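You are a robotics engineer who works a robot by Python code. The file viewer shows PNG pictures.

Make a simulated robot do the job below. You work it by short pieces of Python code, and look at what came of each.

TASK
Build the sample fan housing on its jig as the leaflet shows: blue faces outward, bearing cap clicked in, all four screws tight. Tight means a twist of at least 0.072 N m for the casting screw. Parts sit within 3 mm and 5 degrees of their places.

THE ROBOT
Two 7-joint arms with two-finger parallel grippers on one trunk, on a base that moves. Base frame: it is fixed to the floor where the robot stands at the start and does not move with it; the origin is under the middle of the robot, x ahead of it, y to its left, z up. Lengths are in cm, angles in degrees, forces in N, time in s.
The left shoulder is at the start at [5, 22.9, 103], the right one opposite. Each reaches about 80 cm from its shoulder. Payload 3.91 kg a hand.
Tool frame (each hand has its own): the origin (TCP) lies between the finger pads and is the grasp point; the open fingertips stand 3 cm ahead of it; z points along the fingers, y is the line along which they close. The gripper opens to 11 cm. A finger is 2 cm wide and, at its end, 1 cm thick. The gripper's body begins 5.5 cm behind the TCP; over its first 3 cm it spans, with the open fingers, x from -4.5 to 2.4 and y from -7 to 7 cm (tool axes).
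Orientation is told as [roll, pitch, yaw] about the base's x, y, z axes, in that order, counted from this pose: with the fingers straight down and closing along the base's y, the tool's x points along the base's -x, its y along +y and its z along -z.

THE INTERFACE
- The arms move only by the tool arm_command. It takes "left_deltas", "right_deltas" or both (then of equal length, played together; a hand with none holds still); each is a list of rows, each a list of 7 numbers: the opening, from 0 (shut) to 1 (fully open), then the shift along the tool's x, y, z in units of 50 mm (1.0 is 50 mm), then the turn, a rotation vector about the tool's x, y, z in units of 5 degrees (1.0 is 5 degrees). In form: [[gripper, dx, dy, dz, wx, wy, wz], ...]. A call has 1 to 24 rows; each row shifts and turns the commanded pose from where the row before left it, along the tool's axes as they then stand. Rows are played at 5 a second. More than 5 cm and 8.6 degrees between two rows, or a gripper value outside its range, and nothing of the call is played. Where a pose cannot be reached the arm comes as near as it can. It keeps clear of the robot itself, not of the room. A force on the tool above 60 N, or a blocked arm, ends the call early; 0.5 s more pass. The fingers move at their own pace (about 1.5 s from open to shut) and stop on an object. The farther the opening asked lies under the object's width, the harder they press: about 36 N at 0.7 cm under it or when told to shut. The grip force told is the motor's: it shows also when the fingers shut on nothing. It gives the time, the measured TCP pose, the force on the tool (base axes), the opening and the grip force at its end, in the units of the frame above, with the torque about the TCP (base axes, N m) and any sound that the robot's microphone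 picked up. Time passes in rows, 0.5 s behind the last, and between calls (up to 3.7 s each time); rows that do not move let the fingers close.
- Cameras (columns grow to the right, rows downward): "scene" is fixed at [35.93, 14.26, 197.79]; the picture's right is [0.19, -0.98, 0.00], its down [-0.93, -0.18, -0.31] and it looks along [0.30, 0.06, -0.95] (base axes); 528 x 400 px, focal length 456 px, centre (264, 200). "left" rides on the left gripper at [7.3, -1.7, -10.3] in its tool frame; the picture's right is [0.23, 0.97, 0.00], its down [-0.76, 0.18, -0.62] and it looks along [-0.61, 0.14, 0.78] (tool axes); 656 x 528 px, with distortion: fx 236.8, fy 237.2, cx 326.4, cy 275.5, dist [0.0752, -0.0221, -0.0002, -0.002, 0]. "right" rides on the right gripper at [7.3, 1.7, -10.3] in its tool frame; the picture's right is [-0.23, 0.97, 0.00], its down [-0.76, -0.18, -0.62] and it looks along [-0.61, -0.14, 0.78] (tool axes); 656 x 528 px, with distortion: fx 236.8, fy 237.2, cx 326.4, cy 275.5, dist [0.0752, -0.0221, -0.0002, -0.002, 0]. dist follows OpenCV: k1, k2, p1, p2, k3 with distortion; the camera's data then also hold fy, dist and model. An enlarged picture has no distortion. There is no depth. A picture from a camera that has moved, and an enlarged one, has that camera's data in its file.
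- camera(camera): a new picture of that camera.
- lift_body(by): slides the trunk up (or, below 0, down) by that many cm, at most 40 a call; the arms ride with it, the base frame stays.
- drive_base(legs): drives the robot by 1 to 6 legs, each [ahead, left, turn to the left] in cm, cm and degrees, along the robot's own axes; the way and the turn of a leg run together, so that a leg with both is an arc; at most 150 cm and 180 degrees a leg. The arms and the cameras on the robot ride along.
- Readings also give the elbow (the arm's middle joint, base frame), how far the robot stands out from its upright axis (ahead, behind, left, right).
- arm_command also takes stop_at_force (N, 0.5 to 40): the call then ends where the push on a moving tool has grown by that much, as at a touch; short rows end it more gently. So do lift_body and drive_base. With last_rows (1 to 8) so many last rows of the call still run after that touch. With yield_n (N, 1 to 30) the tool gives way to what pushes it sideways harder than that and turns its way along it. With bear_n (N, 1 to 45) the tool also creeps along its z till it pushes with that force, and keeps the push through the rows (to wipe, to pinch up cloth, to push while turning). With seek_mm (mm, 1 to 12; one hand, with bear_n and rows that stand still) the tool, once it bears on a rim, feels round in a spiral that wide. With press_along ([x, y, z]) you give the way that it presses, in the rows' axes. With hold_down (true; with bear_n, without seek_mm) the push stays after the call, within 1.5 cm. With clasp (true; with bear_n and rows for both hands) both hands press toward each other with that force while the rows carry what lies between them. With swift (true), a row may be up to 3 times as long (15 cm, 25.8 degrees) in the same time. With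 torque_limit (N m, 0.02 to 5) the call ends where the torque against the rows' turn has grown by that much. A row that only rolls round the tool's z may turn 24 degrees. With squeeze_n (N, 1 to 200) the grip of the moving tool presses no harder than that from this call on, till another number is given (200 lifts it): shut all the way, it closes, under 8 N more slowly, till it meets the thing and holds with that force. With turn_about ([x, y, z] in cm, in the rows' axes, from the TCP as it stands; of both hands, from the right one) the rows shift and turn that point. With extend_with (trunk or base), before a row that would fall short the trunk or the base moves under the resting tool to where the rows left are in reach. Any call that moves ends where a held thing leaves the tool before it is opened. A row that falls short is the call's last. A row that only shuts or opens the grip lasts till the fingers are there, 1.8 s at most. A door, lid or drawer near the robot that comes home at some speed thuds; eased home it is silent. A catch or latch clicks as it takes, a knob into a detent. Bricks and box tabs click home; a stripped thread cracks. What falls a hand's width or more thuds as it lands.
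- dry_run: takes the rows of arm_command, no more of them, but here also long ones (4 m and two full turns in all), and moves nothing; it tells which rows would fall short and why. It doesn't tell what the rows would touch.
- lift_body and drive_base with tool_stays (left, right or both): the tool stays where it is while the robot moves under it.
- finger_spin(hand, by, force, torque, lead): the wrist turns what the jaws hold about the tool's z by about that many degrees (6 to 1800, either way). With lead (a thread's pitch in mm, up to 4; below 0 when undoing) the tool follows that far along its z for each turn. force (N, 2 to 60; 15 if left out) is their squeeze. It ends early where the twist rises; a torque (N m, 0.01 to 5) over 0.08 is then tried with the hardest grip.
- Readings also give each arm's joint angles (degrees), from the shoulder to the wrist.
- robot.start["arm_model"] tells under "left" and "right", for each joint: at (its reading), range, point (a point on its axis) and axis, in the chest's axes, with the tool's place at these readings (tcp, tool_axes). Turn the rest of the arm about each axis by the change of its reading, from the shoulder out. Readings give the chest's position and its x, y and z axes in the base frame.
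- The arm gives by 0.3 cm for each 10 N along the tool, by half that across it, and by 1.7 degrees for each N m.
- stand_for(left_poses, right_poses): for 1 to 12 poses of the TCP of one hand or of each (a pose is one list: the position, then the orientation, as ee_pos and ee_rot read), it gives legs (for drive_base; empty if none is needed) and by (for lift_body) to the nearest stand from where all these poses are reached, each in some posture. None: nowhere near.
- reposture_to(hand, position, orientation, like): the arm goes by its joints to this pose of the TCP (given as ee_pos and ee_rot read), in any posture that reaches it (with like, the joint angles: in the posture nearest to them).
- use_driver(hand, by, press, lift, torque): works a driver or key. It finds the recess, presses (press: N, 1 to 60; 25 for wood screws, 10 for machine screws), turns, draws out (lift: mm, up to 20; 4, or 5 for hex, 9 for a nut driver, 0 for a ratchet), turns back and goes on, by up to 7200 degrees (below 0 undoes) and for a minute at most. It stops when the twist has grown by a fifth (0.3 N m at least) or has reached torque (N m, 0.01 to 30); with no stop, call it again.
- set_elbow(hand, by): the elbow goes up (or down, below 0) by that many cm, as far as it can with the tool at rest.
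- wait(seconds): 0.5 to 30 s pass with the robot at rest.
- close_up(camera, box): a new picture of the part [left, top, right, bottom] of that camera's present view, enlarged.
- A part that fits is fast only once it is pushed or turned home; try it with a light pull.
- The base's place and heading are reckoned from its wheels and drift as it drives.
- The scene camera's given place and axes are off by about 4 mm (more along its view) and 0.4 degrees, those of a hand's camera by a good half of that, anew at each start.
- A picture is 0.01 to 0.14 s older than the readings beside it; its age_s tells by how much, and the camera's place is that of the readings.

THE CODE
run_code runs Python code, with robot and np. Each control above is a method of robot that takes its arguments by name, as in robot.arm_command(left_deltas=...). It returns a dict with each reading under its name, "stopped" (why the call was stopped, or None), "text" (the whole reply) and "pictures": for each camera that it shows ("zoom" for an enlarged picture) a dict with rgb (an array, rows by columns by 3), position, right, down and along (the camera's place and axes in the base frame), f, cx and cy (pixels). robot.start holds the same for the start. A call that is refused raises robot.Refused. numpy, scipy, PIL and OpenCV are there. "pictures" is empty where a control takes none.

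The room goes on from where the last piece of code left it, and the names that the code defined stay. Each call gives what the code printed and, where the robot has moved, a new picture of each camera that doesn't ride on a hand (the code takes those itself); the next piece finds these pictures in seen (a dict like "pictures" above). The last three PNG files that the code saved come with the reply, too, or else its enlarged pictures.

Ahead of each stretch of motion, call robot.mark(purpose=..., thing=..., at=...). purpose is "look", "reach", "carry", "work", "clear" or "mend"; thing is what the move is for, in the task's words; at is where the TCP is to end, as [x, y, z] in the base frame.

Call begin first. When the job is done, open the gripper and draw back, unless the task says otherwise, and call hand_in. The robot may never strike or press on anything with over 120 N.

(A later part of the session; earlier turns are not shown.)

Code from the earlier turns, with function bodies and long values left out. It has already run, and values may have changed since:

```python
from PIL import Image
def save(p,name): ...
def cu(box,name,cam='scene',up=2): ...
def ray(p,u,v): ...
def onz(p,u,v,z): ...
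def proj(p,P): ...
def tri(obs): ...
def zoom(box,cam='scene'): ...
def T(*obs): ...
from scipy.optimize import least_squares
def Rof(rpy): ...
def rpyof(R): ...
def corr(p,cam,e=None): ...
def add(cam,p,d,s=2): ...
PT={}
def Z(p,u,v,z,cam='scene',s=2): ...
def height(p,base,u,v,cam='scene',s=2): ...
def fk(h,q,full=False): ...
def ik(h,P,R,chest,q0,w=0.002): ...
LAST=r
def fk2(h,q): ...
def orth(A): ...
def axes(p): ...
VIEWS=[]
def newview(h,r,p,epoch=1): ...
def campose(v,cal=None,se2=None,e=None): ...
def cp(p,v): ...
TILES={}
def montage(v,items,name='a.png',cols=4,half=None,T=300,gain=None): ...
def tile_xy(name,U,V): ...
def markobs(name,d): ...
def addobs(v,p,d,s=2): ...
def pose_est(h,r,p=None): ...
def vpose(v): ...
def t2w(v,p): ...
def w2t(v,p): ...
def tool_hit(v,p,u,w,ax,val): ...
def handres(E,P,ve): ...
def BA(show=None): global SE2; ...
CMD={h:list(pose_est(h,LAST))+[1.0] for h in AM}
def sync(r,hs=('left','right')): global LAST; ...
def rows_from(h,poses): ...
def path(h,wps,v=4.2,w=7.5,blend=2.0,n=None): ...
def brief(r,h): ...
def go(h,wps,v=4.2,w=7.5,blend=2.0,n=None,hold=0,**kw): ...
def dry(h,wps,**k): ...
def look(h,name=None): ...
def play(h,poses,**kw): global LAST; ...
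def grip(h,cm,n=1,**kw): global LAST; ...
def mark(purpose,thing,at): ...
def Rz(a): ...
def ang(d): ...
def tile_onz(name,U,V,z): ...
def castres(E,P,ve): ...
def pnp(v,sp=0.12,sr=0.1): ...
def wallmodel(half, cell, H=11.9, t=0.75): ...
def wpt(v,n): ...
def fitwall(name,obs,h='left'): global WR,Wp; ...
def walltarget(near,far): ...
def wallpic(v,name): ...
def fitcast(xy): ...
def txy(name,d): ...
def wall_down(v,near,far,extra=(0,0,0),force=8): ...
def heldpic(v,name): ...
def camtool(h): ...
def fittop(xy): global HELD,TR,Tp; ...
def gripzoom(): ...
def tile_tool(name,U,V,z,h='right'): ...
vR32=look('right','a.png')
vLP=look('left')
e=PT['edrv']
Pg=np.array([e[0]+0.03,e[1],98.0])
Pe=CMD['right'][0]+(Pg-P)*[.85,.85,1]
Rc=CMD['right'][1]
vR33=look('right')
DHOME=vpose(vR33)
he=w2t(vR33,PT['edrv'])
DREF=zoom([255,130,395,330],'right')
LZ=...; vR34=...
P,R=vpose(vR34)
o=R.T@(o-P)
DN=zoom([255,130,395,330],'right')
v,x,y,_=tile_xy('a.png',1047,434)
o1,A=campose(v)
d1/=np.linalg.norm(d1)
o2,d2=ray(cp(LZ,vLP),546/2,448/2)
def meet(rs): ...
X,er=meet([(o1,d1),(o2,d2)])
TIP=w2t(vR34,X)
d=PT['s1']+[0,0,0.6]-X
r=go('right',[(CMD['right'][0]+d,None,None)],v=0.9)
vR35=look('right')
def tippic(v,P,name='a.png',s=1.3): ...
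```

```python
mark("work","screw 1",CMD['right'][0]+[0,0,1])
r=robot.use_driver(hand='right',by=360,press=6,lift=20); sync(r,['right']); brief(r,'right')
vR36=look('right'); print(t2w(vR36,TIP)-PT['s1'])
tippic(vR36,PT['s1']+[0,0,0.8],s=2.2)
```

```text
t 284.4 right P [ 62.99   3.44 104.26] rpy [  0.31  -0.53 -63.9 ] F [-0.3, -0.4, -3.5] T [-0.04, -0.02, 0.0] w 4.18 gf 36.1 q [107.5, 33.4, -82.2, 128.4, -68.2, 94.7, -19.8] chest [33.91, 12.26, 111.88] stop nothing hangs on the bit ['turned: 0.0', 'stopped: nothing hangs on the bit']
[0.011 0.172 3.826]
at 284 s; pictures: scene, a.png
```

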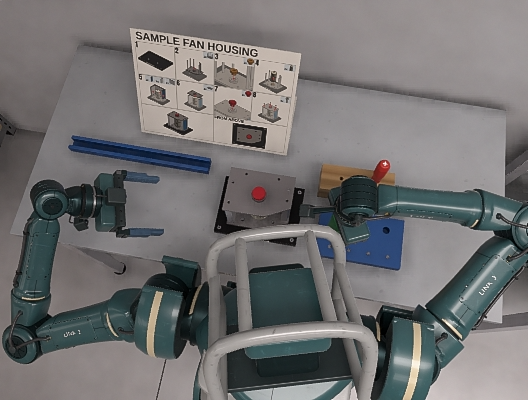

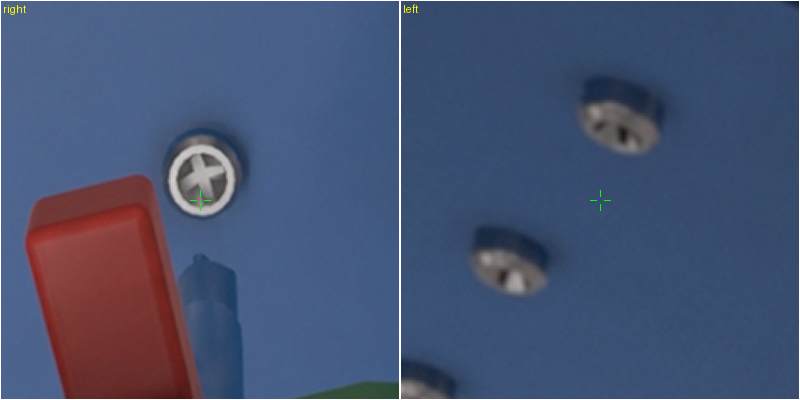

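```python
print(r['text'])
montage(vR36,[('tip',t2w(vR36,TIP),0.7),('s1',PT['s1'],0.7),('s2',PT['s2'],0.7)],'a.png',cols=3,T=400,gain=0.7)
montage(vLP,[('tip',t2w(vR36,TIP-[0,0,0.5]),1.0),('s1',PT['s1'],1.0),('nose',t2w(vR36,[0,0,8]),4)],'b.png',cols=3,T=400,gain=0.7)
DN=zoom([255,130,395,330],'right'); Image.fromarray(np.hstack([DREF['rgb'],DN['rgb']])).save('c.png')
```

```text
clock: 284.4
left_ee_pos: [59.03, 44.88, 105.93]
left_ee_rot: [-0.3, -54.9, -70.1]
left_force: [-0.5, -0.5, 0.2]
left_mean force: [-0.03, -0.09, -0.04]
left_ft_torque: [-0.02, -0.02, 0.02]
left_width: 10.83
left_grip_force: 0.1
left_joint angles: [133.1, 123.7, -103.7, 131.1, 132.9, -87.9, -47.0]
left_elbow: [28.36, 61.88, 101.02]
right_ee_pos: [63.08, 3.47, 104.34]
right_ee_rot: [0.3, -0.5, -63.9]
right_force: [-0.3, -0.4, -3.5]
right_mean force: [0.17, 0.0, -3.19]
right_ft_torque: [-0.04, -0.02, 0.0]
right_width: 4.18
right_grip_force: 36.1
right_joint angles: [107.5, 33.4, -82.2, 128.4, -68.2, 94.7, -19.8]
right_elbow: [64.31, -26.37, 120.17]
trunk travel left (down, up): [-34.0, 16.3]
robot x, y, heading: [33.86, 12.06, -0.4]
stands out: [37.3, 29.5, 55.9, 44.4]
chest position: [33.91, 12.26, 111.88]
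chest axes: [[1.0, -0.009, -0.0002], [0.009, 1.0, 0.0], [0.0002, 0.0, 1.0]]
turned: 0.0
stopped: nothing hangs on the bit
at 284 s; pictures: a.png, b.png, c.png
```

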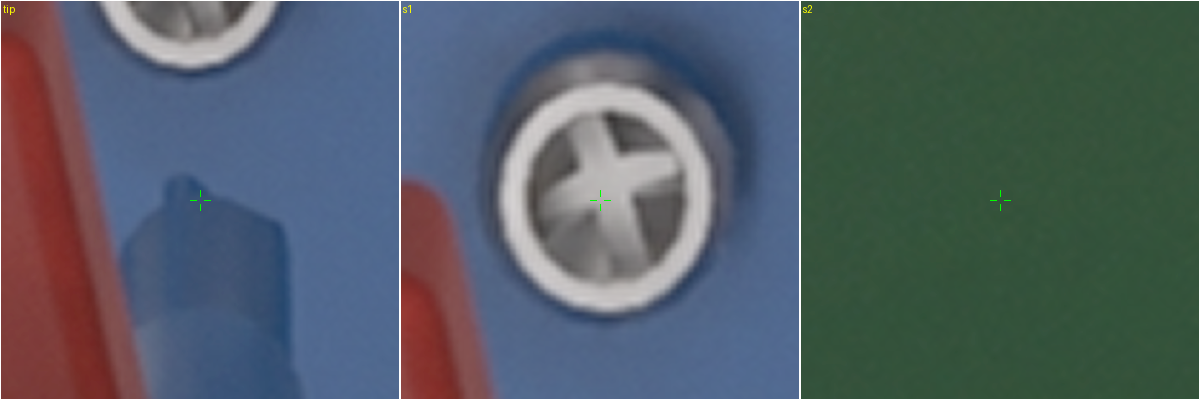

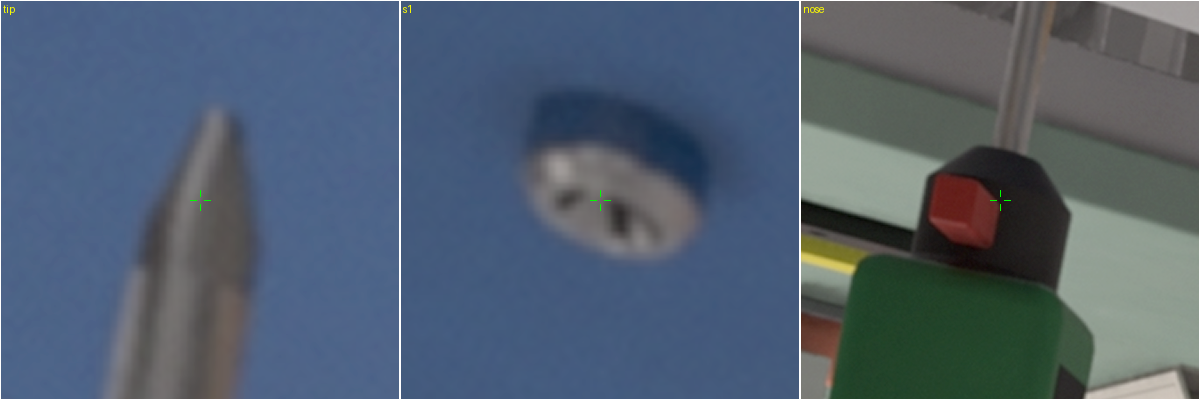

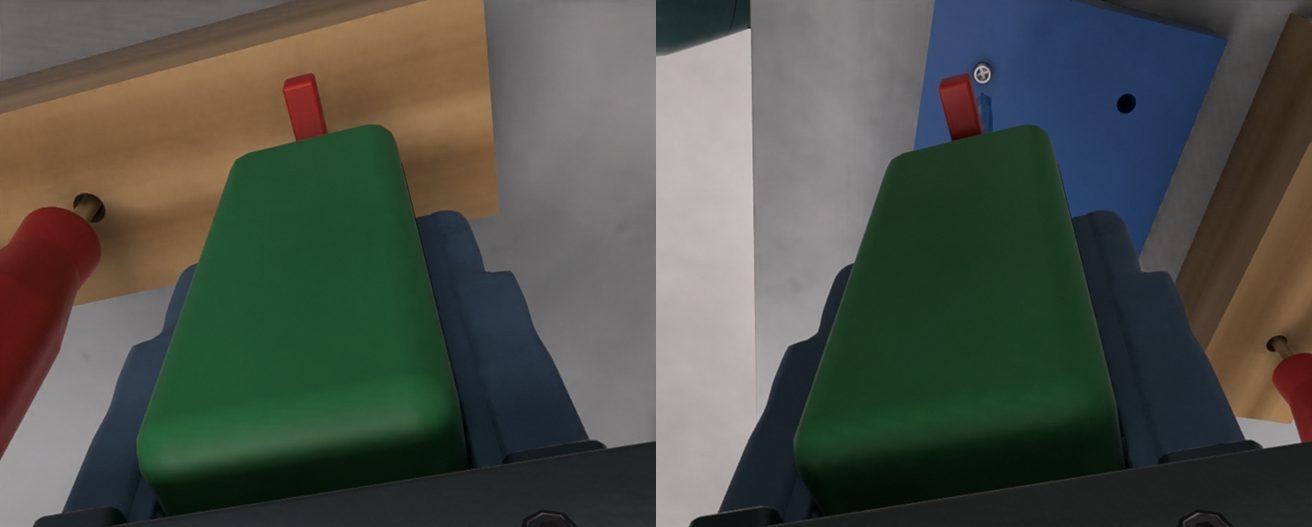

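```python
TIP=np.array([0.12,0.0,17.47])
markobs('a.png',dict(s1=(606,197.5))); pnp(vR36)
P,R=vpose(vR36); CMD['right'][:2]=P,R; Rd=Rof([0,0,-64])
def tcp_for(tip,R): return np.array(tip)-R@TIP
mark("mend","screw 1",tcp_for(PT['s1'],Rd))
r=go('right',[(tcp_for(PT['s1']+[0,0,0.9],Rd),Rd,None)],v=0.8,hold=1)
vR37=look('right'); print(t2w(vR37,TIP)-PT['s1'])
tippic(vR37,PT['s1'])
```

```text
pnp [-0.017 -0.011  0.002 -0.003  0.004 -0.   ] [-0.  0.]
t 286.1 right P [ 63.16   3.   101.42] rpy [ -0.02  -0.08 -63.9 ] F [0.4, 0.0, -3.9] T [-0.01, -0.01, -0.01] w 4.18 gf 36.4 q [104.0, 34.7, -84.7, 130.3, -72.6, 92.6, -20.1] chest [33.91, 12.26, 111.88] stop None ["right joints allow a turn about the tool's z of: [240.0, -150.0]"]
   aim [ 63.13   3.15 101.35] rows 8
[ 0.011 -0.196  0.971]
at 286 s; pictures: scene, a.png
```

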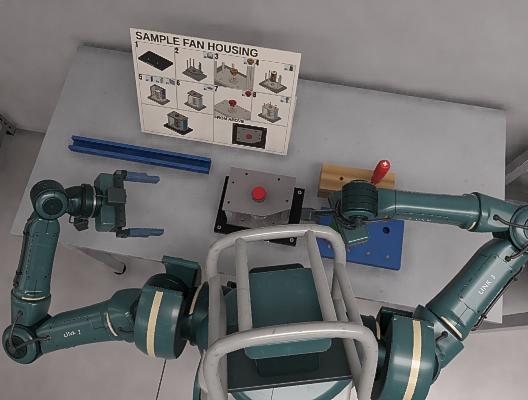

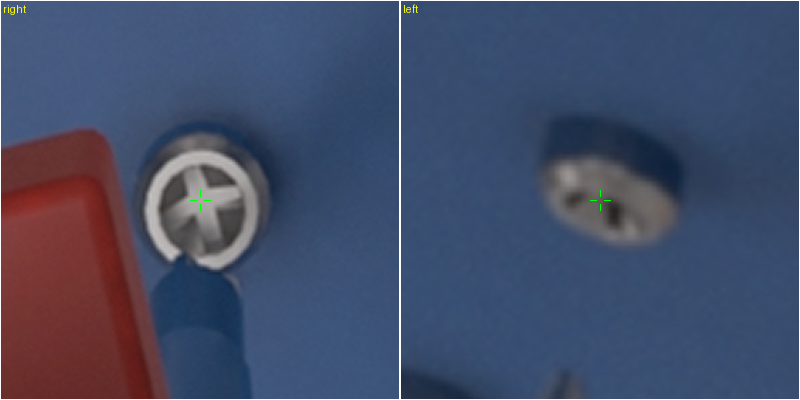

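```python
def reloff(name,headR,headL,tipL,P,tip=None):
    tip=TIP if tip is None else tip
    v,xr,yr,_=tile_xy(name,*headR); _,xh,yh,_=tile_xy(name,*headL); _,xt,yt,_=tile_xy(name,*tipL)
    o,A=campose(v); ol,Al=campose(vLP); T_=t2w(v,tip)
    def f(d):
        a=(T_-d-o)@A; b=(P-ol)@Al; c=(P+d-ol)@Al
        return np.r_[(a[:2]/a[2]-[xr,yr])*a[2],(c[:2]/c[2]-b[:2]/b[2]-[xt-xh,yt-yh])*b[2]]
    s=least_squares(f,np.zeros(3)); print('tip-head',s.x,'res',s.fun.round(3)); return s.x
d=reloff('a.png',(201.5,210),(610,208),(567,369),PT['s1'])
r=go('right',[(CMD['right'][0]-d+[0,0,0.3],None,None)],v=0.3,hold=1)
vR38=look('right'); print(t2w(vR38,TIP)-PT['s1'])
tippic(vR38,PT['s1'],s=1.0)
```

```text
tip-head [-0.038 -0.133  1.016] res [0.024 0.001 0.023 0.004]
t 287.4 right P [ 63.21   3.16 100.61] rpy [ -0.01  -0.05 -63.91] F [0.8, -0.3, -3.4] T [0.0, -0.02, 0.01] w 4.18 gf 36.2 q [103.0, 34.5, -85.5, 130.6, -74.1, 91.9, -19.8] chest [33.91, 12.26, 111.88] stop None ["right joints allow a turn about the tool's z of: [240.0, -150.0]"]
   aim [ 63.17   3.28 100.64] rows 6
[ 0.089 -0.031  0.169]
at 287 s; pictures: scene, a.png
```

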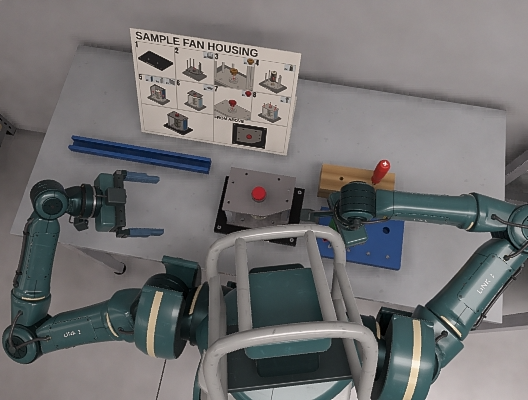

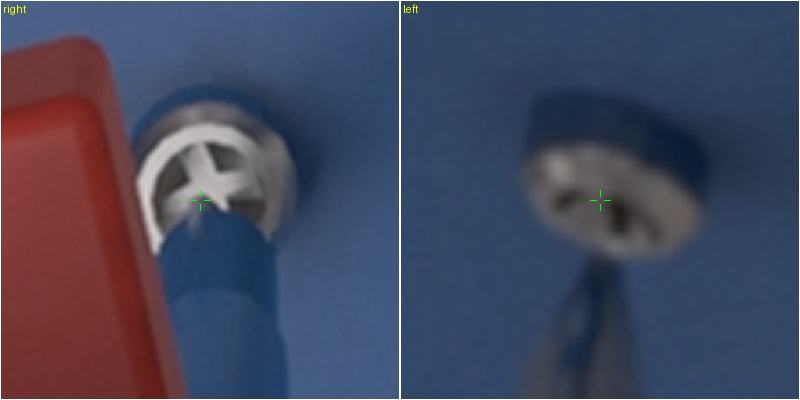

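```python
d=reloff('a.png',(210,202),(612,208),(603,258),PT['s1'])
P0,Rc=CMD['right'][:2]; Pe=P0-d*[.6,.6,1]
r=play('right',[(Pe+[0,0,z],Rc,0) for z in [0.15,0,-0.15,-0.3,-0.4,-0.4,-0.4,-0.4]],stop_at_force=5); print(r.get('right_mean force'))
vR39=look('right'); print(t2w(vR39,TIP)-PT['s1'])
tippic(vR39,PT['s1'],s=1.0)
```

```text
tip-head [ 0.019 -0.019  0.237] res [0.016 0.001 0.015 0.003]
t 289.2 right P [ 63.14   3.04 100.14] rpy [  0.02   0.04 -63.91] F [0.3, 0.6, 0.5] T [0.09, 0.04, -0.02] w 4.18 gf 35.5 q [102.4, 34.8, -85.9, 131.1, -75.0, 91.5, -19.7] chest [33.9, 12.27, 111.88] stop None ["right joints allow a turn about the tool's z of: [240.0, -150.0]"]
   aim [ 63.16   3.3  100.  ] rows 8
[-0.35, 0.56, -0.16]
[ 0.009 -0.077 -0.321]
at 289 s; pictures: scene, a.png
```

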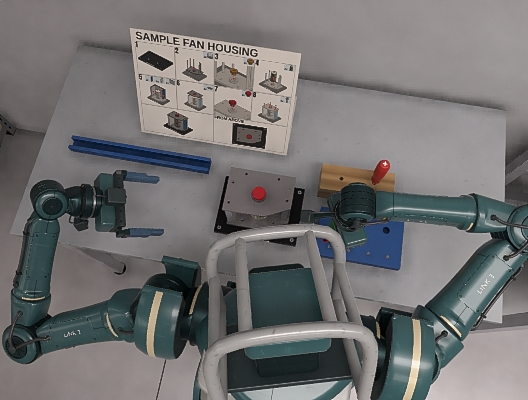

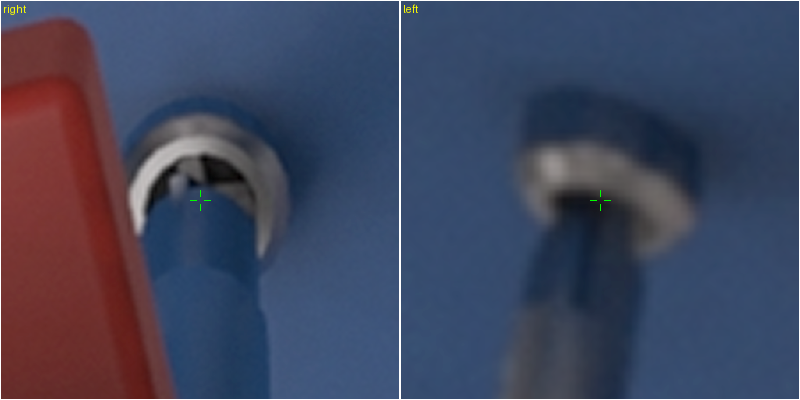

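```python
P0,Rc=CMD['right'][:2]; Pe=P0+[-0.01,0.09,0]
r=play('right',[(Pe+[0,0,z],Rc,0) for z in [-0.05,-0.09,-0.09,0.0,0.12,0.25,0.45,0.7,0.7,0.7]]); print(r.get('right_mean force'))
vR40=look('right'); print(t2w(vR40,TIP)-PT['s1'])
tippic(vR40,PT['s1'],s=1.3)
```

```text
t 291.4 right P [ 63.07   3.25 100.7 ] rpy [ -0.02  -0.1  -63.9 ] F [0.0, 0.1, -2.5] T [0.0, 0.01, -0.01] w 4.18 gf 35.8 q [103.0, 34.1, -85.3, 130.6, -74.0, 92.1, -19.4] chest [33.91, 12.26, 111.88] stop None ["right joints allow a turn about the tool's z of: [240.0, -150.0]"]
   aim [ 63.15   3.39 100.7 ] rows 10
[0.04, -0.29, -3.3]
[-0.035  0.071  0.272]
at 291 s; pictures: scene, a.png
```

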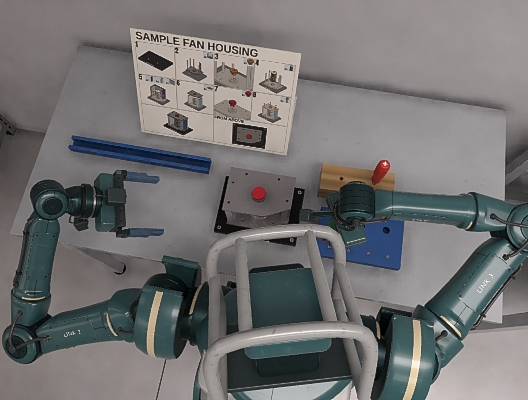

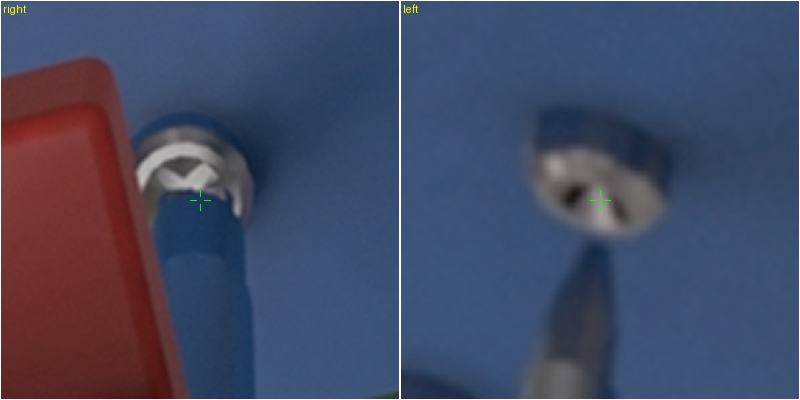

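```python
d=reloff('a.png',(190,200),(598,200),(597,243),PT['s1'])
P0,Rc=CMD['right'][:2]; Pe=P0-d*[.8,.8,1]
r=play('right',[(Pe+[0,0,z],Rc,0) for z in [0.12,0,-0.15,-0.28,-0.37,-0.37,-0.37,-0.37]]); print(r.get('right_mean force'))
vR41=look('right'); print(t2w(vR41,TIP)-PT['s1']); tippic(vR41,PT['s1'],'a.png',s=1.0)
r=play('right',[(Pe+[0,0,z],Rc,0) for z in [-0.3,-0.22,-0.14,-0.06,0.02,0.02,0.02]]); print(r.get('right_mean force'))
vR42=look('right'); print(t2w(vR42,TIP)-PT['s1']); tippic(vR42,PT['s1'],'b.png',s=1.0)
```

```text
tip-head [0.026 0.093 0.3  ] res [0.001 0.    0.001 0.   ]
t 293.1 right P [ 63.17   3.15 100.11] rpy [ -0.    -0.08 -63.94] F [0.0, -0.1, -0.1] T [-0.01, 0.02, 0.03] w 4.18 gf 35.9 q [102.3, 34.5, -85.9, 130.9, -75.1, 91.7, -19.5] chest [33.9, 12.27, 111.88] stop None ["right joints allow a turn about the tool's z of: [240.0, -150.0]"]
   aim [ 63.13   3.31 100.03] rows 8
[0.22, -0.11, 0.24]
[ 0.008 -0.026 -0.32 ]
t 294.6 right P [ 63.08   3.14 100.44] rpy [  0.01  -0.08 -63.91] F [0.1, 0.5, -3.1] T [-0.02, -0.02, 0.03] w 4.18 gf 35.7 q [102.6, 34.4, -85.4, 130.9, -74.5, 92.0, -19.4] chest [33.91, 12.26, 111.88] stop None ["right joints allow a turn about the tool's z of: [240.0, -150.0]"]
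   aim [ 63.13   3.31 100.42] rows 7
[0.01, 0.11, -2.9]
[-0.059 -0.059 -0.009]
at 295 s; pictures: scene, a.png, b.png
```

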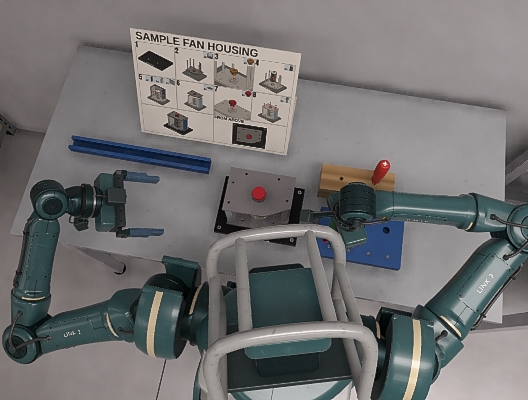

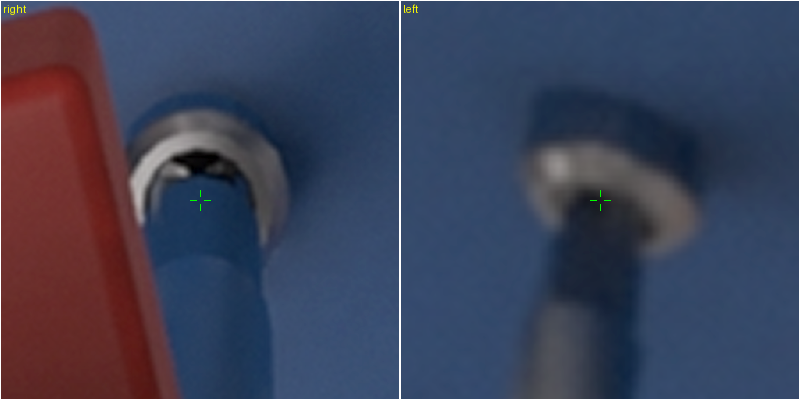

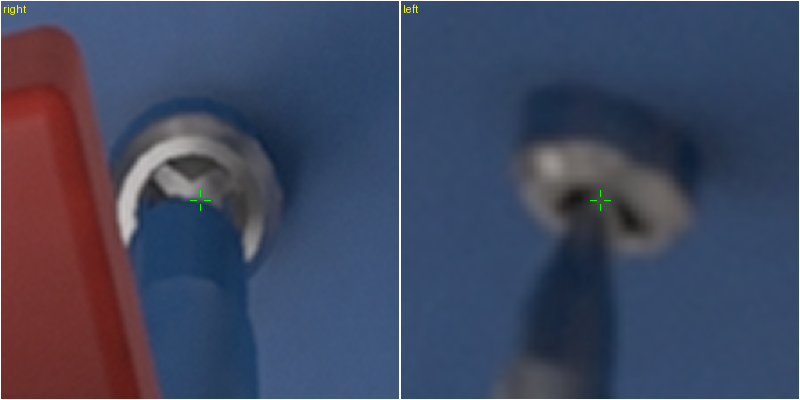

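```python
CMD['right'][:2]=VIEWS[vR42]['P'],VIEWS[vR42]['R']; P0=CMD['right'][0]
Rh=Rof([0,0,2]); hole=np.array([PT['edrv'][0],PT['edrv'][1],86.8]); Ph=tcp_for(hole,Rh); Ph[2]=DHOME[0][2]; print(Ph,DHOME[0])
mark("mend","electric driver",Ph)
r=go('right',[(P0+[0,0,3],None,None),([71,3.2,107.3],[0,0,-25],None),(Ph+[-1,0,9.6],Rh,None),(Ph+[0,0,8.4],Rh,None)],v=2.8,blend=0.8)
r=go('right',[(Ph+[0,0,7.2],Rh,None)],v=0.8)
vR43=look('right'); print(t2w(vR43,TIP)-hole)
montage(vR43,[('hole',hole,1.5),'mdrv','jBR'],'a.png',cols=3,T=400,gain=0.8)
```

```text
[80.592  3.156 98.049] [80.576  3.175 98.049]
t 297.6 right P [ 80.62   3.24 106.32] rpy [0.09 0.06 1.88] F [0.7, 0.7, -3.3] T [0.0, 0.01, 0.01] w 4.18 gf 36.0 q [105.3, 25.8, -86.5, 89.6, -76.1, 100.0, -116.9] chest [33.93, 12.27, 111.85] stop None ["right joints allow a turn about the tool's z of: [310.0, -50.0]"]
   aim [ 80.59   3.16 106.45] rows 13
t 298.6 right P [ 80.71   3.1  105.35] rpy [0.18 0.04 1.8 ] F [0.1, -0.1, -2.9] T [-0.01, 0.02, 0.01] w 4.18 gf 35.5 q [104.4, 26.2, -86.9, 90.3, -76.9, 99.1, -116.8] chest [33.93, 12.26, 111.85] stop None ["right joints allow a turn about the tool's z of: [310.0, -50.0]"]
   aim [ 80.59   3.16 105.25] rows 4
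[ 0.108 -0.025  1.054]
at 299 s; pictures: scene, a.png
```

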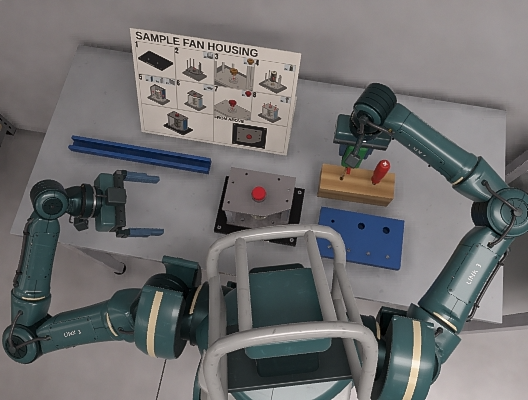

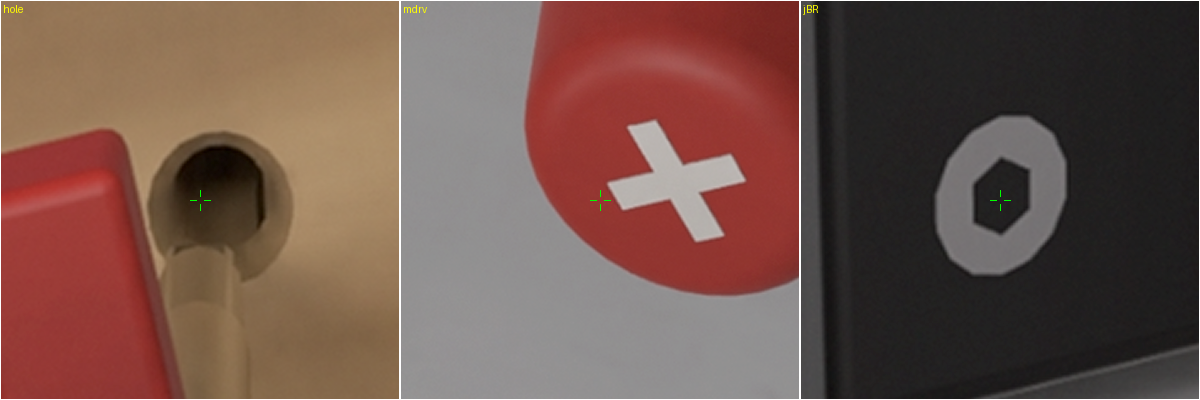

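```python
hole=tile_onz('a.png',220,208,86.8); d=hole-t2w(vR43,TIP); print(hole,d)
P0,Rc=CMD['right'][:2]; Pe=P0+[d[0],d[1],DHOME[0][2]-vpose(vR43)[0][2]]
r=play('right',[(Pe+[0,0,z],Rc,0) for z in [7.0,6.6,6.1,5.5,4.5,3.5,2.5,1.5,0.7,0.3,0.05,-0.05]],stop_at_force=4)
P,R=pose_est('right',r)
if P[2]<98.4:
    DHOME2=(P,R)
    mark("clear","electric driver",P+[0,0,9])
    r=grip('right',6.0)
    vR44=look('right','a.png')
```

```text
[80.557  3.288 86.8  ] [-0.024  0.161 -1.054]
t 302.2 right P [80.64  3.29 98.04] rpy [0.13 0.05 1.8 ] F [-0.5, 0.5, -2.0] T [0.03, -0.01, 0.02] w 4.18 gf 35.9 q [97.4, 27.4, -90.4, 94.3, -83.2, 92.3, -115.3] chest [33.92, 12.26, 111.85] stop None ["right joints allow a turn about the tool's z of: [290.0, -50.0]"]
   aim [80.57  3.32 97.92] rows 12
t 303.0 right P [80.62  3.3  98.  ] rpy [0.13 0.08 1.8 ] F [-0.3, 0.2, -0.1] T [-0.02, -0.01, 0.03] w 5.98 gf 0.1 q [97.3, 27.4, -90.4, 94.3, -83.2, 92.3, -115.3] chest [33.9, 12.27, 111.85] stop None ["right joints allow a turn about the tool's z of: [290.0, -50.0]"]
at 303 s; pictures: scene, a.png
```

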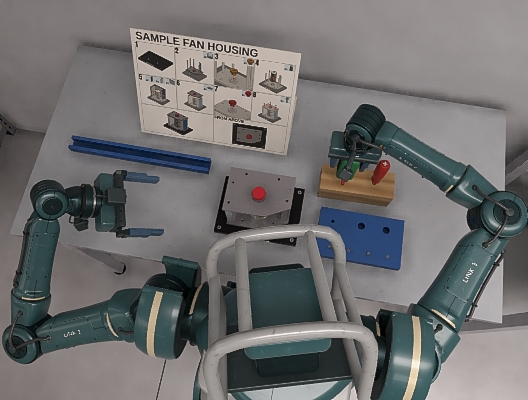

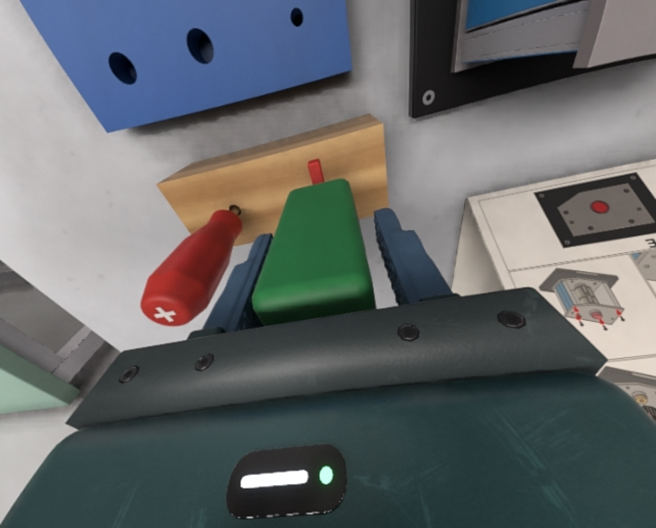

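```python
CMD['right'][:2]=VIEWS[vR44]['P'],VIEWS[vR44]['R']; P0=CMD['right'][0]; s=PT['s1']; Rs_=Rof([0,0,0.7]); ZG=85.68
mark("reach","screw 1",[s[0],s[1],ZG])
wps=[(P0+[0,0,10],None,6),([74,3.3,107.5],None,5),([s[0]+1,s[1],96],Rs_,2.4),([s[0],s[1],91],Rs_,2.4),([s[0],s[1],87.4],Rs_,2.4)]
dry('right',wps+[([s[0],s[1],85.6],Rs_,2.4),([s[0],-12,85.6],Rs_,2.4)],blend=1.0)
r=go('right',wps,blend=1.0,v=3.6)
P,R=pose_est('right',r)
r=go('right',[(CMD['right'][0]+([s[0],s[1],ZG+0.55]-P)*[.5,.5,1],None,None)],v=0.8)
vR45=look('right'); print(w2t(vR45,s))
tippic(vR45,s,s=2.2)
```

```text
17 rows: every row is in reach
t 306.3 right P [63.07  3.44 87.23] rpy [ 0.05 -0.1   0.95] F [-0.4, -0.2, 0.7] T [0.03, 0.0, 0.02] w 2.54 gf 0.1 q [89.1, 32.8, -101.8, 131.6, -98.9, 81.4, -82.0] chest [33.9, 12.27, 111.84] stop None ["right joints allow a turn about the tool's z of: [260.0, -90.0]"]
   aim [63.08  3.26 87.4 ] rows 14
t 307.1 right P [63.08  3.25 86.38] rpy [ 0.14 -0.11  0.94] F [0.3, 0.0, -0.6] T [-0.01, 0.02, -0.01] w 2.54 gf 0.0 q [88.1, 33.2, -102.7, 131.4, -100.5, 80.8, -82.3] chest [33.9, 12.26, 111.84] stop None ["right joints allow a turn about the tool's z of: [260.0, -90.0]"]
   aim [63.08  3.17 86.4 ] rows 3
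[0.014 0.023 3.38 ]
at 307 s; pictures: scene, a.png
```

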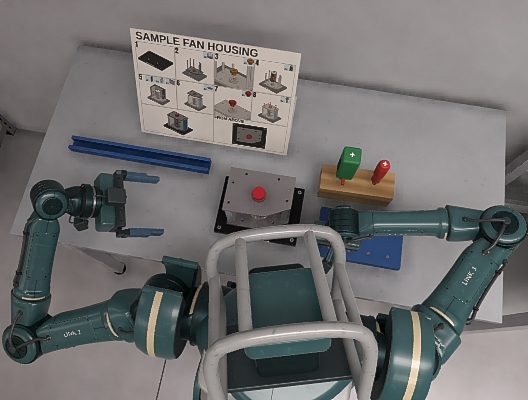

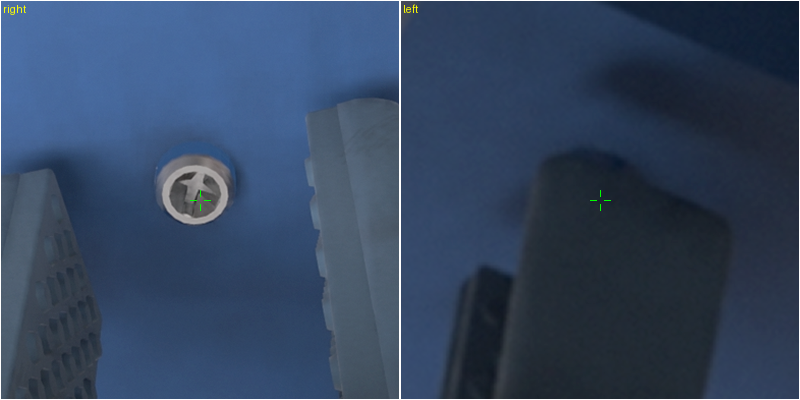

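```python
hs=tile_tool('a.png',194.5,194,w2t(vR45,s)[2]); print(hs)
P,R=vpose(vR45); P0,Rc=CMD['right'][:2]; Pe=P0+R@[hs[0]*0.5,hs[1],0]+[0,0,85.62-P[2]]
r=play('right',[(Pe+[0,0,z],Rc,g/11) for z,g in [(0.45,2.1),(0.18,1.7),(0.03,1.7),(0,1.7),(0,1.7)]]); print(r.get('right_mean force'))
r=grip('right',0,squeeze_n=14); print(r.get('right_mean force'))
vR46=look('right'); tippic(vR46,s,'a.png',s=1.6)
mark("carry","screw 1",PT['TRF']+[0,0,3.8])
r=play('right',[(Pe+[0,0,z],Rc,0) for z in [0.15,0.45,0.9,1.5,2.2,2.8,3.1]])
vR47=look('right'); tippic(vR47,t2w(vR47,[0,0,3.4]),'b.png',s=1.8)
```

```text
[ 0.1   -0.019  3.38 ]
t 308.4 right P [62.98  3.11 85.54] rpy [ 0.14 -0.08  0.94] F [0.0, 1.1, -0.3] T [0.01, 0.03, 0.0] w 1.75 gf 0.0 q [87.1, 33.3, -103.7, 131.3, -102.1, 80.2, -82.2] chest [33.9, 12.27, 111.84] stop None ["right joints allow a turn about the tool's z of: [260.0, -90.0]"]
   aim [63.03  3.15 85.66] rows 5
None
t 309.5 right P [62.97  3.16 85.58] rpy [ 0.29 -0.03  0.97] F [0.3, 2.9, 0.8] T [0.12, 0.04, -0.02] w 0.8 gf 26.2 q [87.1, 33.4, -103.6, 131.3, -102.1, 80.0, -82.2] chest [33.9, 12.29, 111.84] stop None ["right joints allow a turn about the tool's z of: [260.0, -90.0]"]
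[-0.37, 1.49, -0.08]
t 311.2 right P [63.    3.05 88.64] rpy [ 0.21 -0.15  1.  ] F [0.1, 0.5, -0.3] T [0.02, 0.04, 0.0] w 0.79 gf 25.9 q [90.4, 34.1, -100.0, 132.7, -96.7, 82.4, -82.5] chest [33.9, 12.26, 111.84] stop None ["right joints allow a turn about the tool's z of: [260.0, -90.0]"]
   aim [63.03  3.15 88.76] rows 7
at 311 s; pictures: scene, a.png, b.png
```

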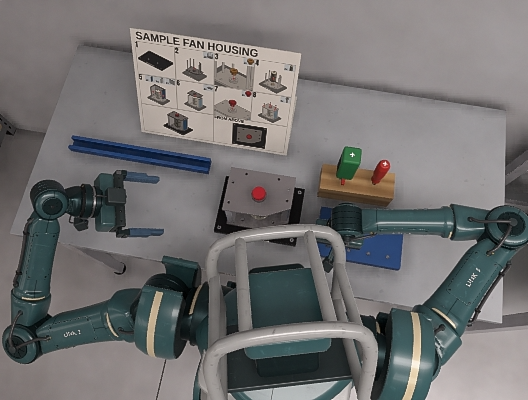

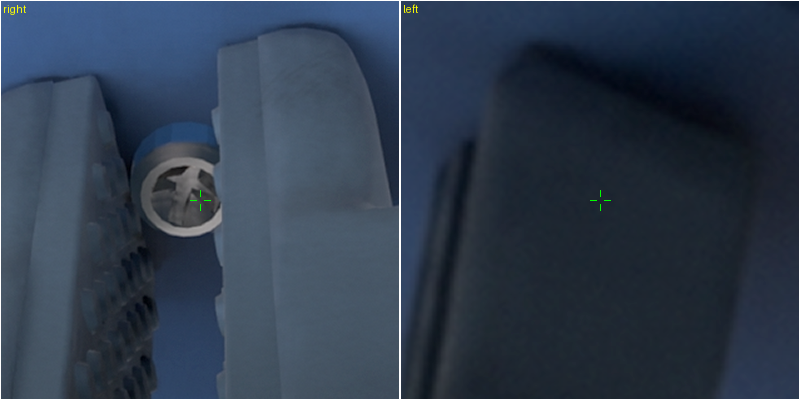

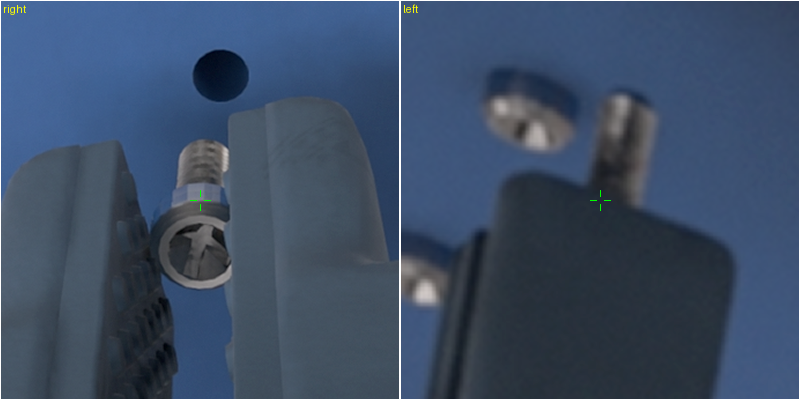

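```python
def tray_(name,U,V):
    v,x,y,_=tile_xy(name,U,V); o,A=campose(v); d=A@[x,y,1]; return o,d/np.linalg.norm(d)
X,er=meet([tray_('b.png',205,162),tray_('b.png',629,108)]); SE=w2t(vR47,X); print(SE,er,tile_tool('b.png',199,252,2.62))
def carry_screw(hole,SE,via):
    P,R=pose_est('right',LAST); CMD['right'][:2]=P,R
    Pt=PT[hole]-Rs_@SE
    wps=[(w,Rs_,None) for w in via]+[(Pt+[0,0,4.2],Rs_,None),(Pt+[0,0,2.6],Rs_,None)]
    r=go('right',wps,v=3.2,blend=1.2)
    P,R=pose_est('right',r)
    r=go('right',[(CMD['right'][0]+(Pt+[0,0,1.2]-P)*[.5,.5,1],None,None)],v=0.8)
    v=look('right'); print(t2w(v,SE)-PT[hole]); tippic(v,PT[hole]+[0,0,0.6],'a.png',s=1.4); return v
v=carry_screw('TRF',SE,[[63.3,4.5,96],[66,10,103.5]])
```

```text
[-0.087  0.027  4.258] [np.float64(0.012), np.float64(0.012)] [-0.077 -0.024  2.62 ]
t 313.9 right P [ 69.31  15.94 102.28] rpy [-0.42  0.21  0.54] F [-0.4, 0.7, -0.6] T [0.03, -0.03, -0.01] w 0.79 gf 25.4 q [104.4, 9.0, -87.2, 101.4, -74.8, 92.5, -88.1] chest [34.06, 12.14, 111.89] stop None ["right joints allow a turn about the tool's z of: [310.0, -80.0]"]
   aim [ 69.01  15.9  102.04] rows 11
t 315.1 right P [ 69.11  15.99 100.36] rpy [-0.39  0.21  0.56] F [-0.3, -0.1, 0.4] T [-0.01, -0.01, 0.03] w 0.79 gf 26.1 q [102.7, 9.0, -88.7, 102.6, -76.8, 90.8, -87.2] chest [34.07, 12.15, 111.89] stop None ["right joints allow a turn about the tool's z of: [310.0, -80.0]"]
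   aim [ 68.86  15.88 100.4 ] rows 5
[0.059 0.1   0.942]
at 315 s; pictures: scene, a.png
```

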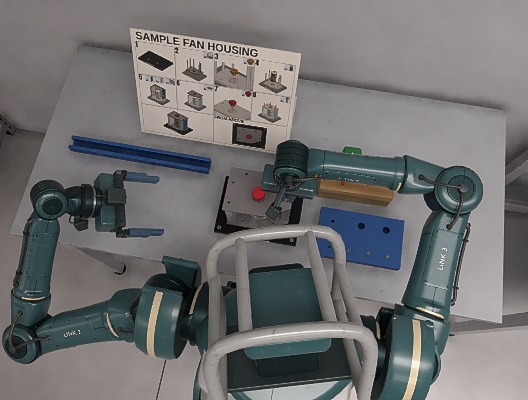

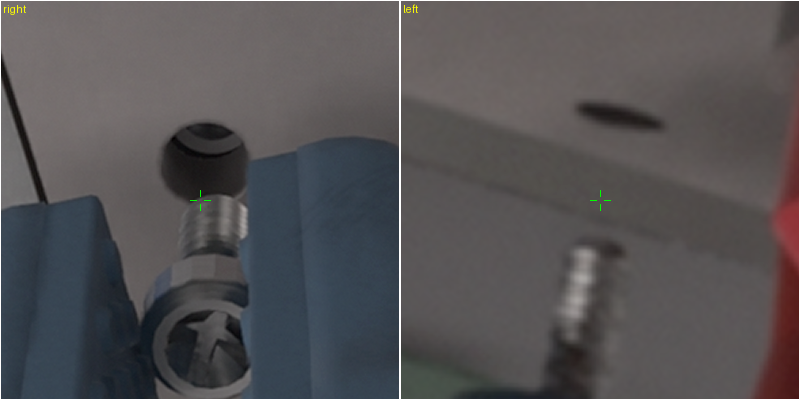

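```python
def set_screw(hole,SE,hR,hL,eL,depth=1.05):
    d=reloff('a.png',hR,hL,eL,PT[hole],SE)
    P0,Rc=CMD['right'][:2]; Pe=P0-d
    r=play('right',[(Pe+[0,0,z],Rc,0) for z in [d[2]-0.2,d[2]*0.45,0.2,0,-0.25,-0.5,-0.7,-0.85,(-0.85-depth)/2,-depth]],stop_at_force=3)
    v=look('right'); print(t2w(v,SE)-PT[hole]); tippic(v,PT[hole]+[0,0,0.4],'b.png',s=1.4); return r,v
r,v=set_screw('TRF',SE,(205,164),(619,116),(600,250))
```

```text
tip-head [0.026 0.075 0.949] res [0.003 0.007 0.006 0.004]
t 317.4 right P [69.06 15.83 98.79] rpy [-0.19  0.21  0.6 ] F [0.7, 0.7, -0.4] T [0.03, 0.0, -0.01] w 0.76 gf 25.5 q [101.1, 9.4, -90.0, 103.8, -78.7, 89.3, -86.8] chest [34.06, 12.14, 111.89] stop stopped in row 9 (right hand): the force on the tool changed by as much as was asked; the commanded pose now lies on the row's line, as far along as the tool got ["right joints allow a turn about the tool's z of: [310.0, -80.0]", "stopped in row 9 (right hand): the force on the tool changed by as much as was asked; the commanded pose now lies on the row's line, as far along as the tool got"]
   aim [68.84 15.8  98.4 ] rows 10
[ 0.004 -0.08  -0.653]
at 317 s; pictures: scene, b.png
```

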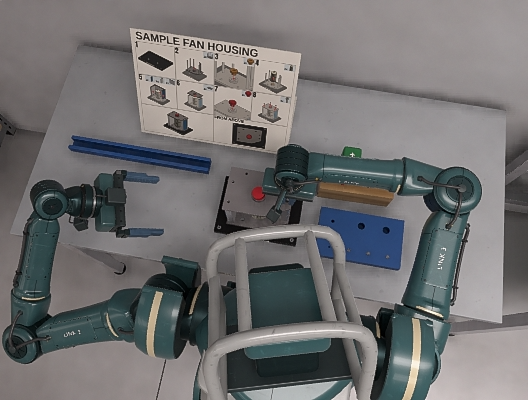

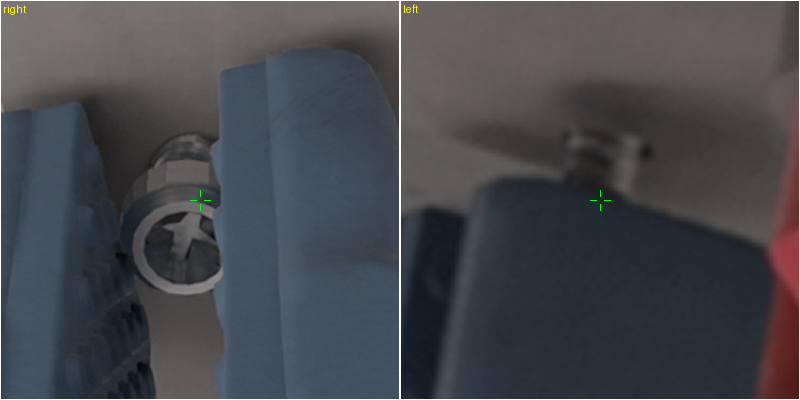

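```python
mark("clear","screw 1",CMD['right'][0]+[0,0,4])
r=grip('right',1.9)
v=look('right'); tippic(v,PT['TRF']+[0,0,0.4],'b.png',s=1.4)
montage(0,[('scene',PT['TRF']+[0,0,0.8],1.4)],'c.png',cols=1,T=400)
```

```text
t 317.9 right P [69.05 15.79 98.79] rpy [-0.19  0.21  0.6 ] F [-0.2, 0.1, -1.4] T [0.03, -0.02, -0.03] w 1.91 gf 0.0 q [101.1, 9.5, -90.0, 103.9, -78.7, 89.3, -86.8] chest [34.06, 12.15, 111.89] stop None ["right joints allow a turn about the tool's z of: [310.0, -80.0]"]
at 318 s; pictures: scene, b.png, c.png
```

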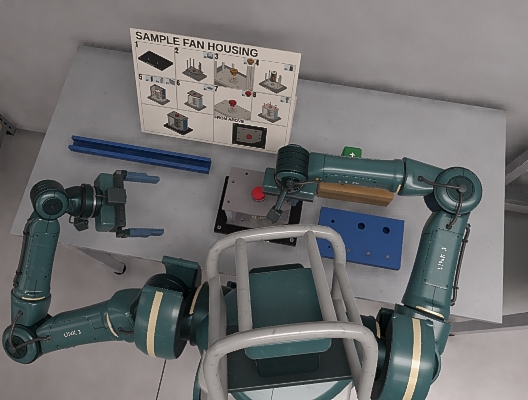

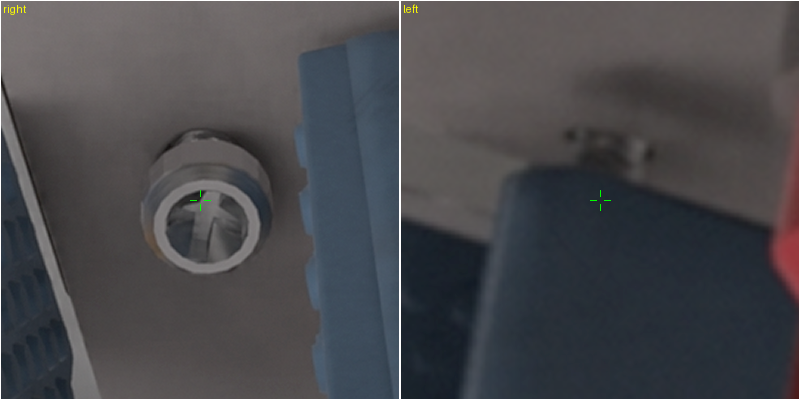

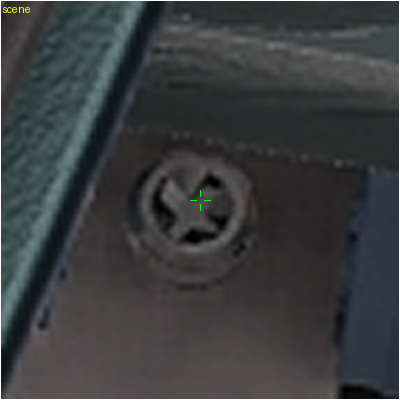

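```python
X,er=meet([tray_('b.png',207,228),tray_('c.png',191,207)]); print(X-PT['TRF'],X-PT['KRF'],er)
def reach_screw(n,label,via):
    P,R=pose_est('right',LAST); CMD['right'][:2]=P,R; s=PT[n]
    mark("reach",label,[s[0],s[1],ZG])
    wps=[(P+[0,0,4.2],None,2.2)]+[(w,Rs_,2.4) for w in via]+[([s[0],s[1],92],Rs_,2.4),([s[0],s[1],87.5],Rs_,2.4)]
    r=go('right',wps,blend=1.1,v=3.8)
    P,R=pose_est('right',r)
    r=go('right',[(CMD['right'][0]+([s[0],s[1],ZG+0.55]-P)*[.5,.5,1],None,None)],v=0.8)
    v=look('right'); print(w2t(v,s)); montage(v,[(n,s,2.0)],'a.png',cols=1,T=400,gain=0.8); return v
v=reach_screw('s2','screw 2',[[65,6,102]])
montage(vLP,[('RF',PT['TRF']+[0,0,0.4],1.4)],'b.png',cols=1,T=400)
```

```text
[-0.128  0.062  1.023] [-0.077  0.02   1.838] [np.float64(0.015), np.float64(0.015)]
t 320.6 right P [63.22 -1.61 87.63] rpy [-0.08  0.1   0.6 ] F [0.0, 0.3, 0.2] T [-0.03, 0.01, -0.04] w 2.47 gf 0.2 q [87.6, 44.6, -100.1, 135.9, -99.6, 83.1, -89.1] chest [34.06, 12.14, 111.91] stop None ["right joints allow a turn about the tool's z of: [260.0, -80.0]"]
   aim [63.14 -1.75 87.5 ] rows 11
t 321.6 right P [63.03 -1.66 86.14] rpy [-0.09 -0.01  0.53] F [0.3, -0.5, -0.3] T [0.0, 0.01, 0.0] w 2.47 gf 0.1 q [85.7, 44.5, -101.7, 135.7, -102.8, 82.1, -88.7] chest [34.06, 12.15, 111.91] stop None ["right joints allow a turn about the tool's z of: [270.0, -80.0]"]
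   aim [63.1  -1.82 86.1 ] rows 4
[-0.12  -0.088  3.171]
at 322 s; pictures: scene, a.png, b.png
```

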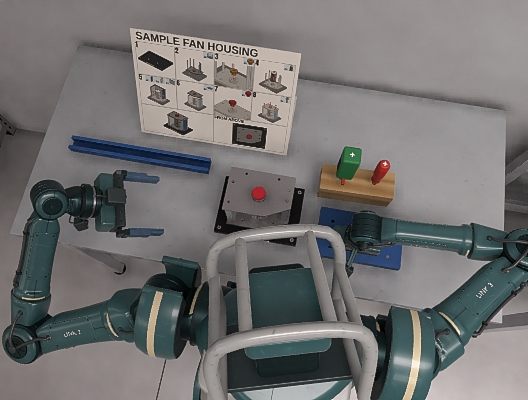

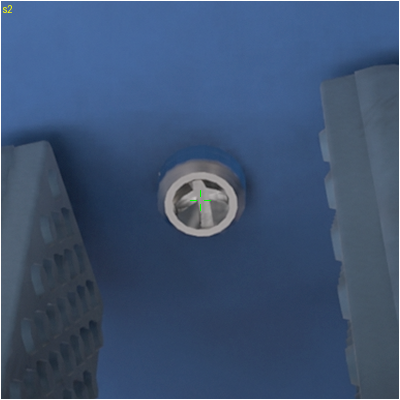

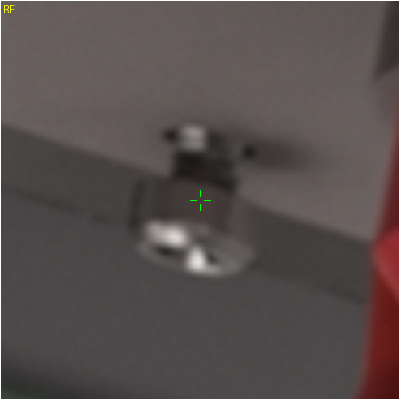

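```python
def pick_screw(v,n,uv,label,hole):
    s=PT[n]; hs=tile_tool('a.png',*uv,w2t(v,s)[2]); print(hs)
    P,R=vpose(v); P0,Rc=CMD['right'][:2]; Pe=P0+R@[hs[0]*0.6,hs[1]*0.8,0]+[0,0,85.62-P[2]]; h=P0[2]-Pe[2]
    r=play('right',[(Pe+[0,0,z],Rc,g/11) for z,g in [(h*0.6,2.1),(h*0.2,1.7),(0,1.7),(0,1.7)]])
    r=grip('right',0,squeeze_n=14)
    if not 0.6<r['right_width']<1.0: return None
    mark("carry",label,PT[hole]+[0,0,3.6])
    r=play('right',[(Pe+[0,0,z],Rc,0) for z in [0.15,0.45,0.9,1.5,2.2,2.8,3.1]])
    v=look('right'); tippic(v,t2w(v,[0,0,3.4]),'b.png',s=1.8); return v
v=pick_screw(v,'s2',(201,204),'screw 2','TBL')
```

```text
[-0.166 -0.089  3.171]
t 322.6 right P [63.14 -1.77 85.62] rpy [-0.   -0.01  0.5 ] F [-0.1, -0.6, 1.9] T [-0.01, 0.02, 0.0] w 1.69 gf 0.0 q [86.1, 44.5, -103.3, 135.2, -103.5, 80.8, -88.9] chest [34.05, 12.14, 111.92] stop None ["right joints allow a turn about the tool's z of: [270.0, -80.0]"]
   aim [63.2  -1.89 85.56] rows 4
t 323.5 right P [63.13 -1.74 85.61] rpy [ 0.02 -0.    0.5 ] F [0.5, -0.6, 2.7] T [-0.01, 0.07, 0.0] w 0.84 gf 14.7 q [86.0, 44.5, -103.2, 135.2, -103.5, 80.8, -88.9] chest [34.05, 12.15, 111.91] stop None ["right joints allow a turn about the tool's z of: [270.0, -80.0]"]
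t 325.2 right P [63.26 -1.87 88.64] rpy [-0.02 -0.08  0.52] F [0.1, -0.9, 0.2] T [-0.01, -0.02, -0.01] w 0.84 gf 15.4 q [89.5, 45.3, -99.7, 136.5, -97.6, 83.4, -89.4] chest [34.06, 12.15, 111.91] stop None ["right joints allow a turn about the tool's z of: [260.0, -80.0]"]
   aim [63.2  -1.89 88.66] rows 7
at 325 s; pictures: scene, b.png
```

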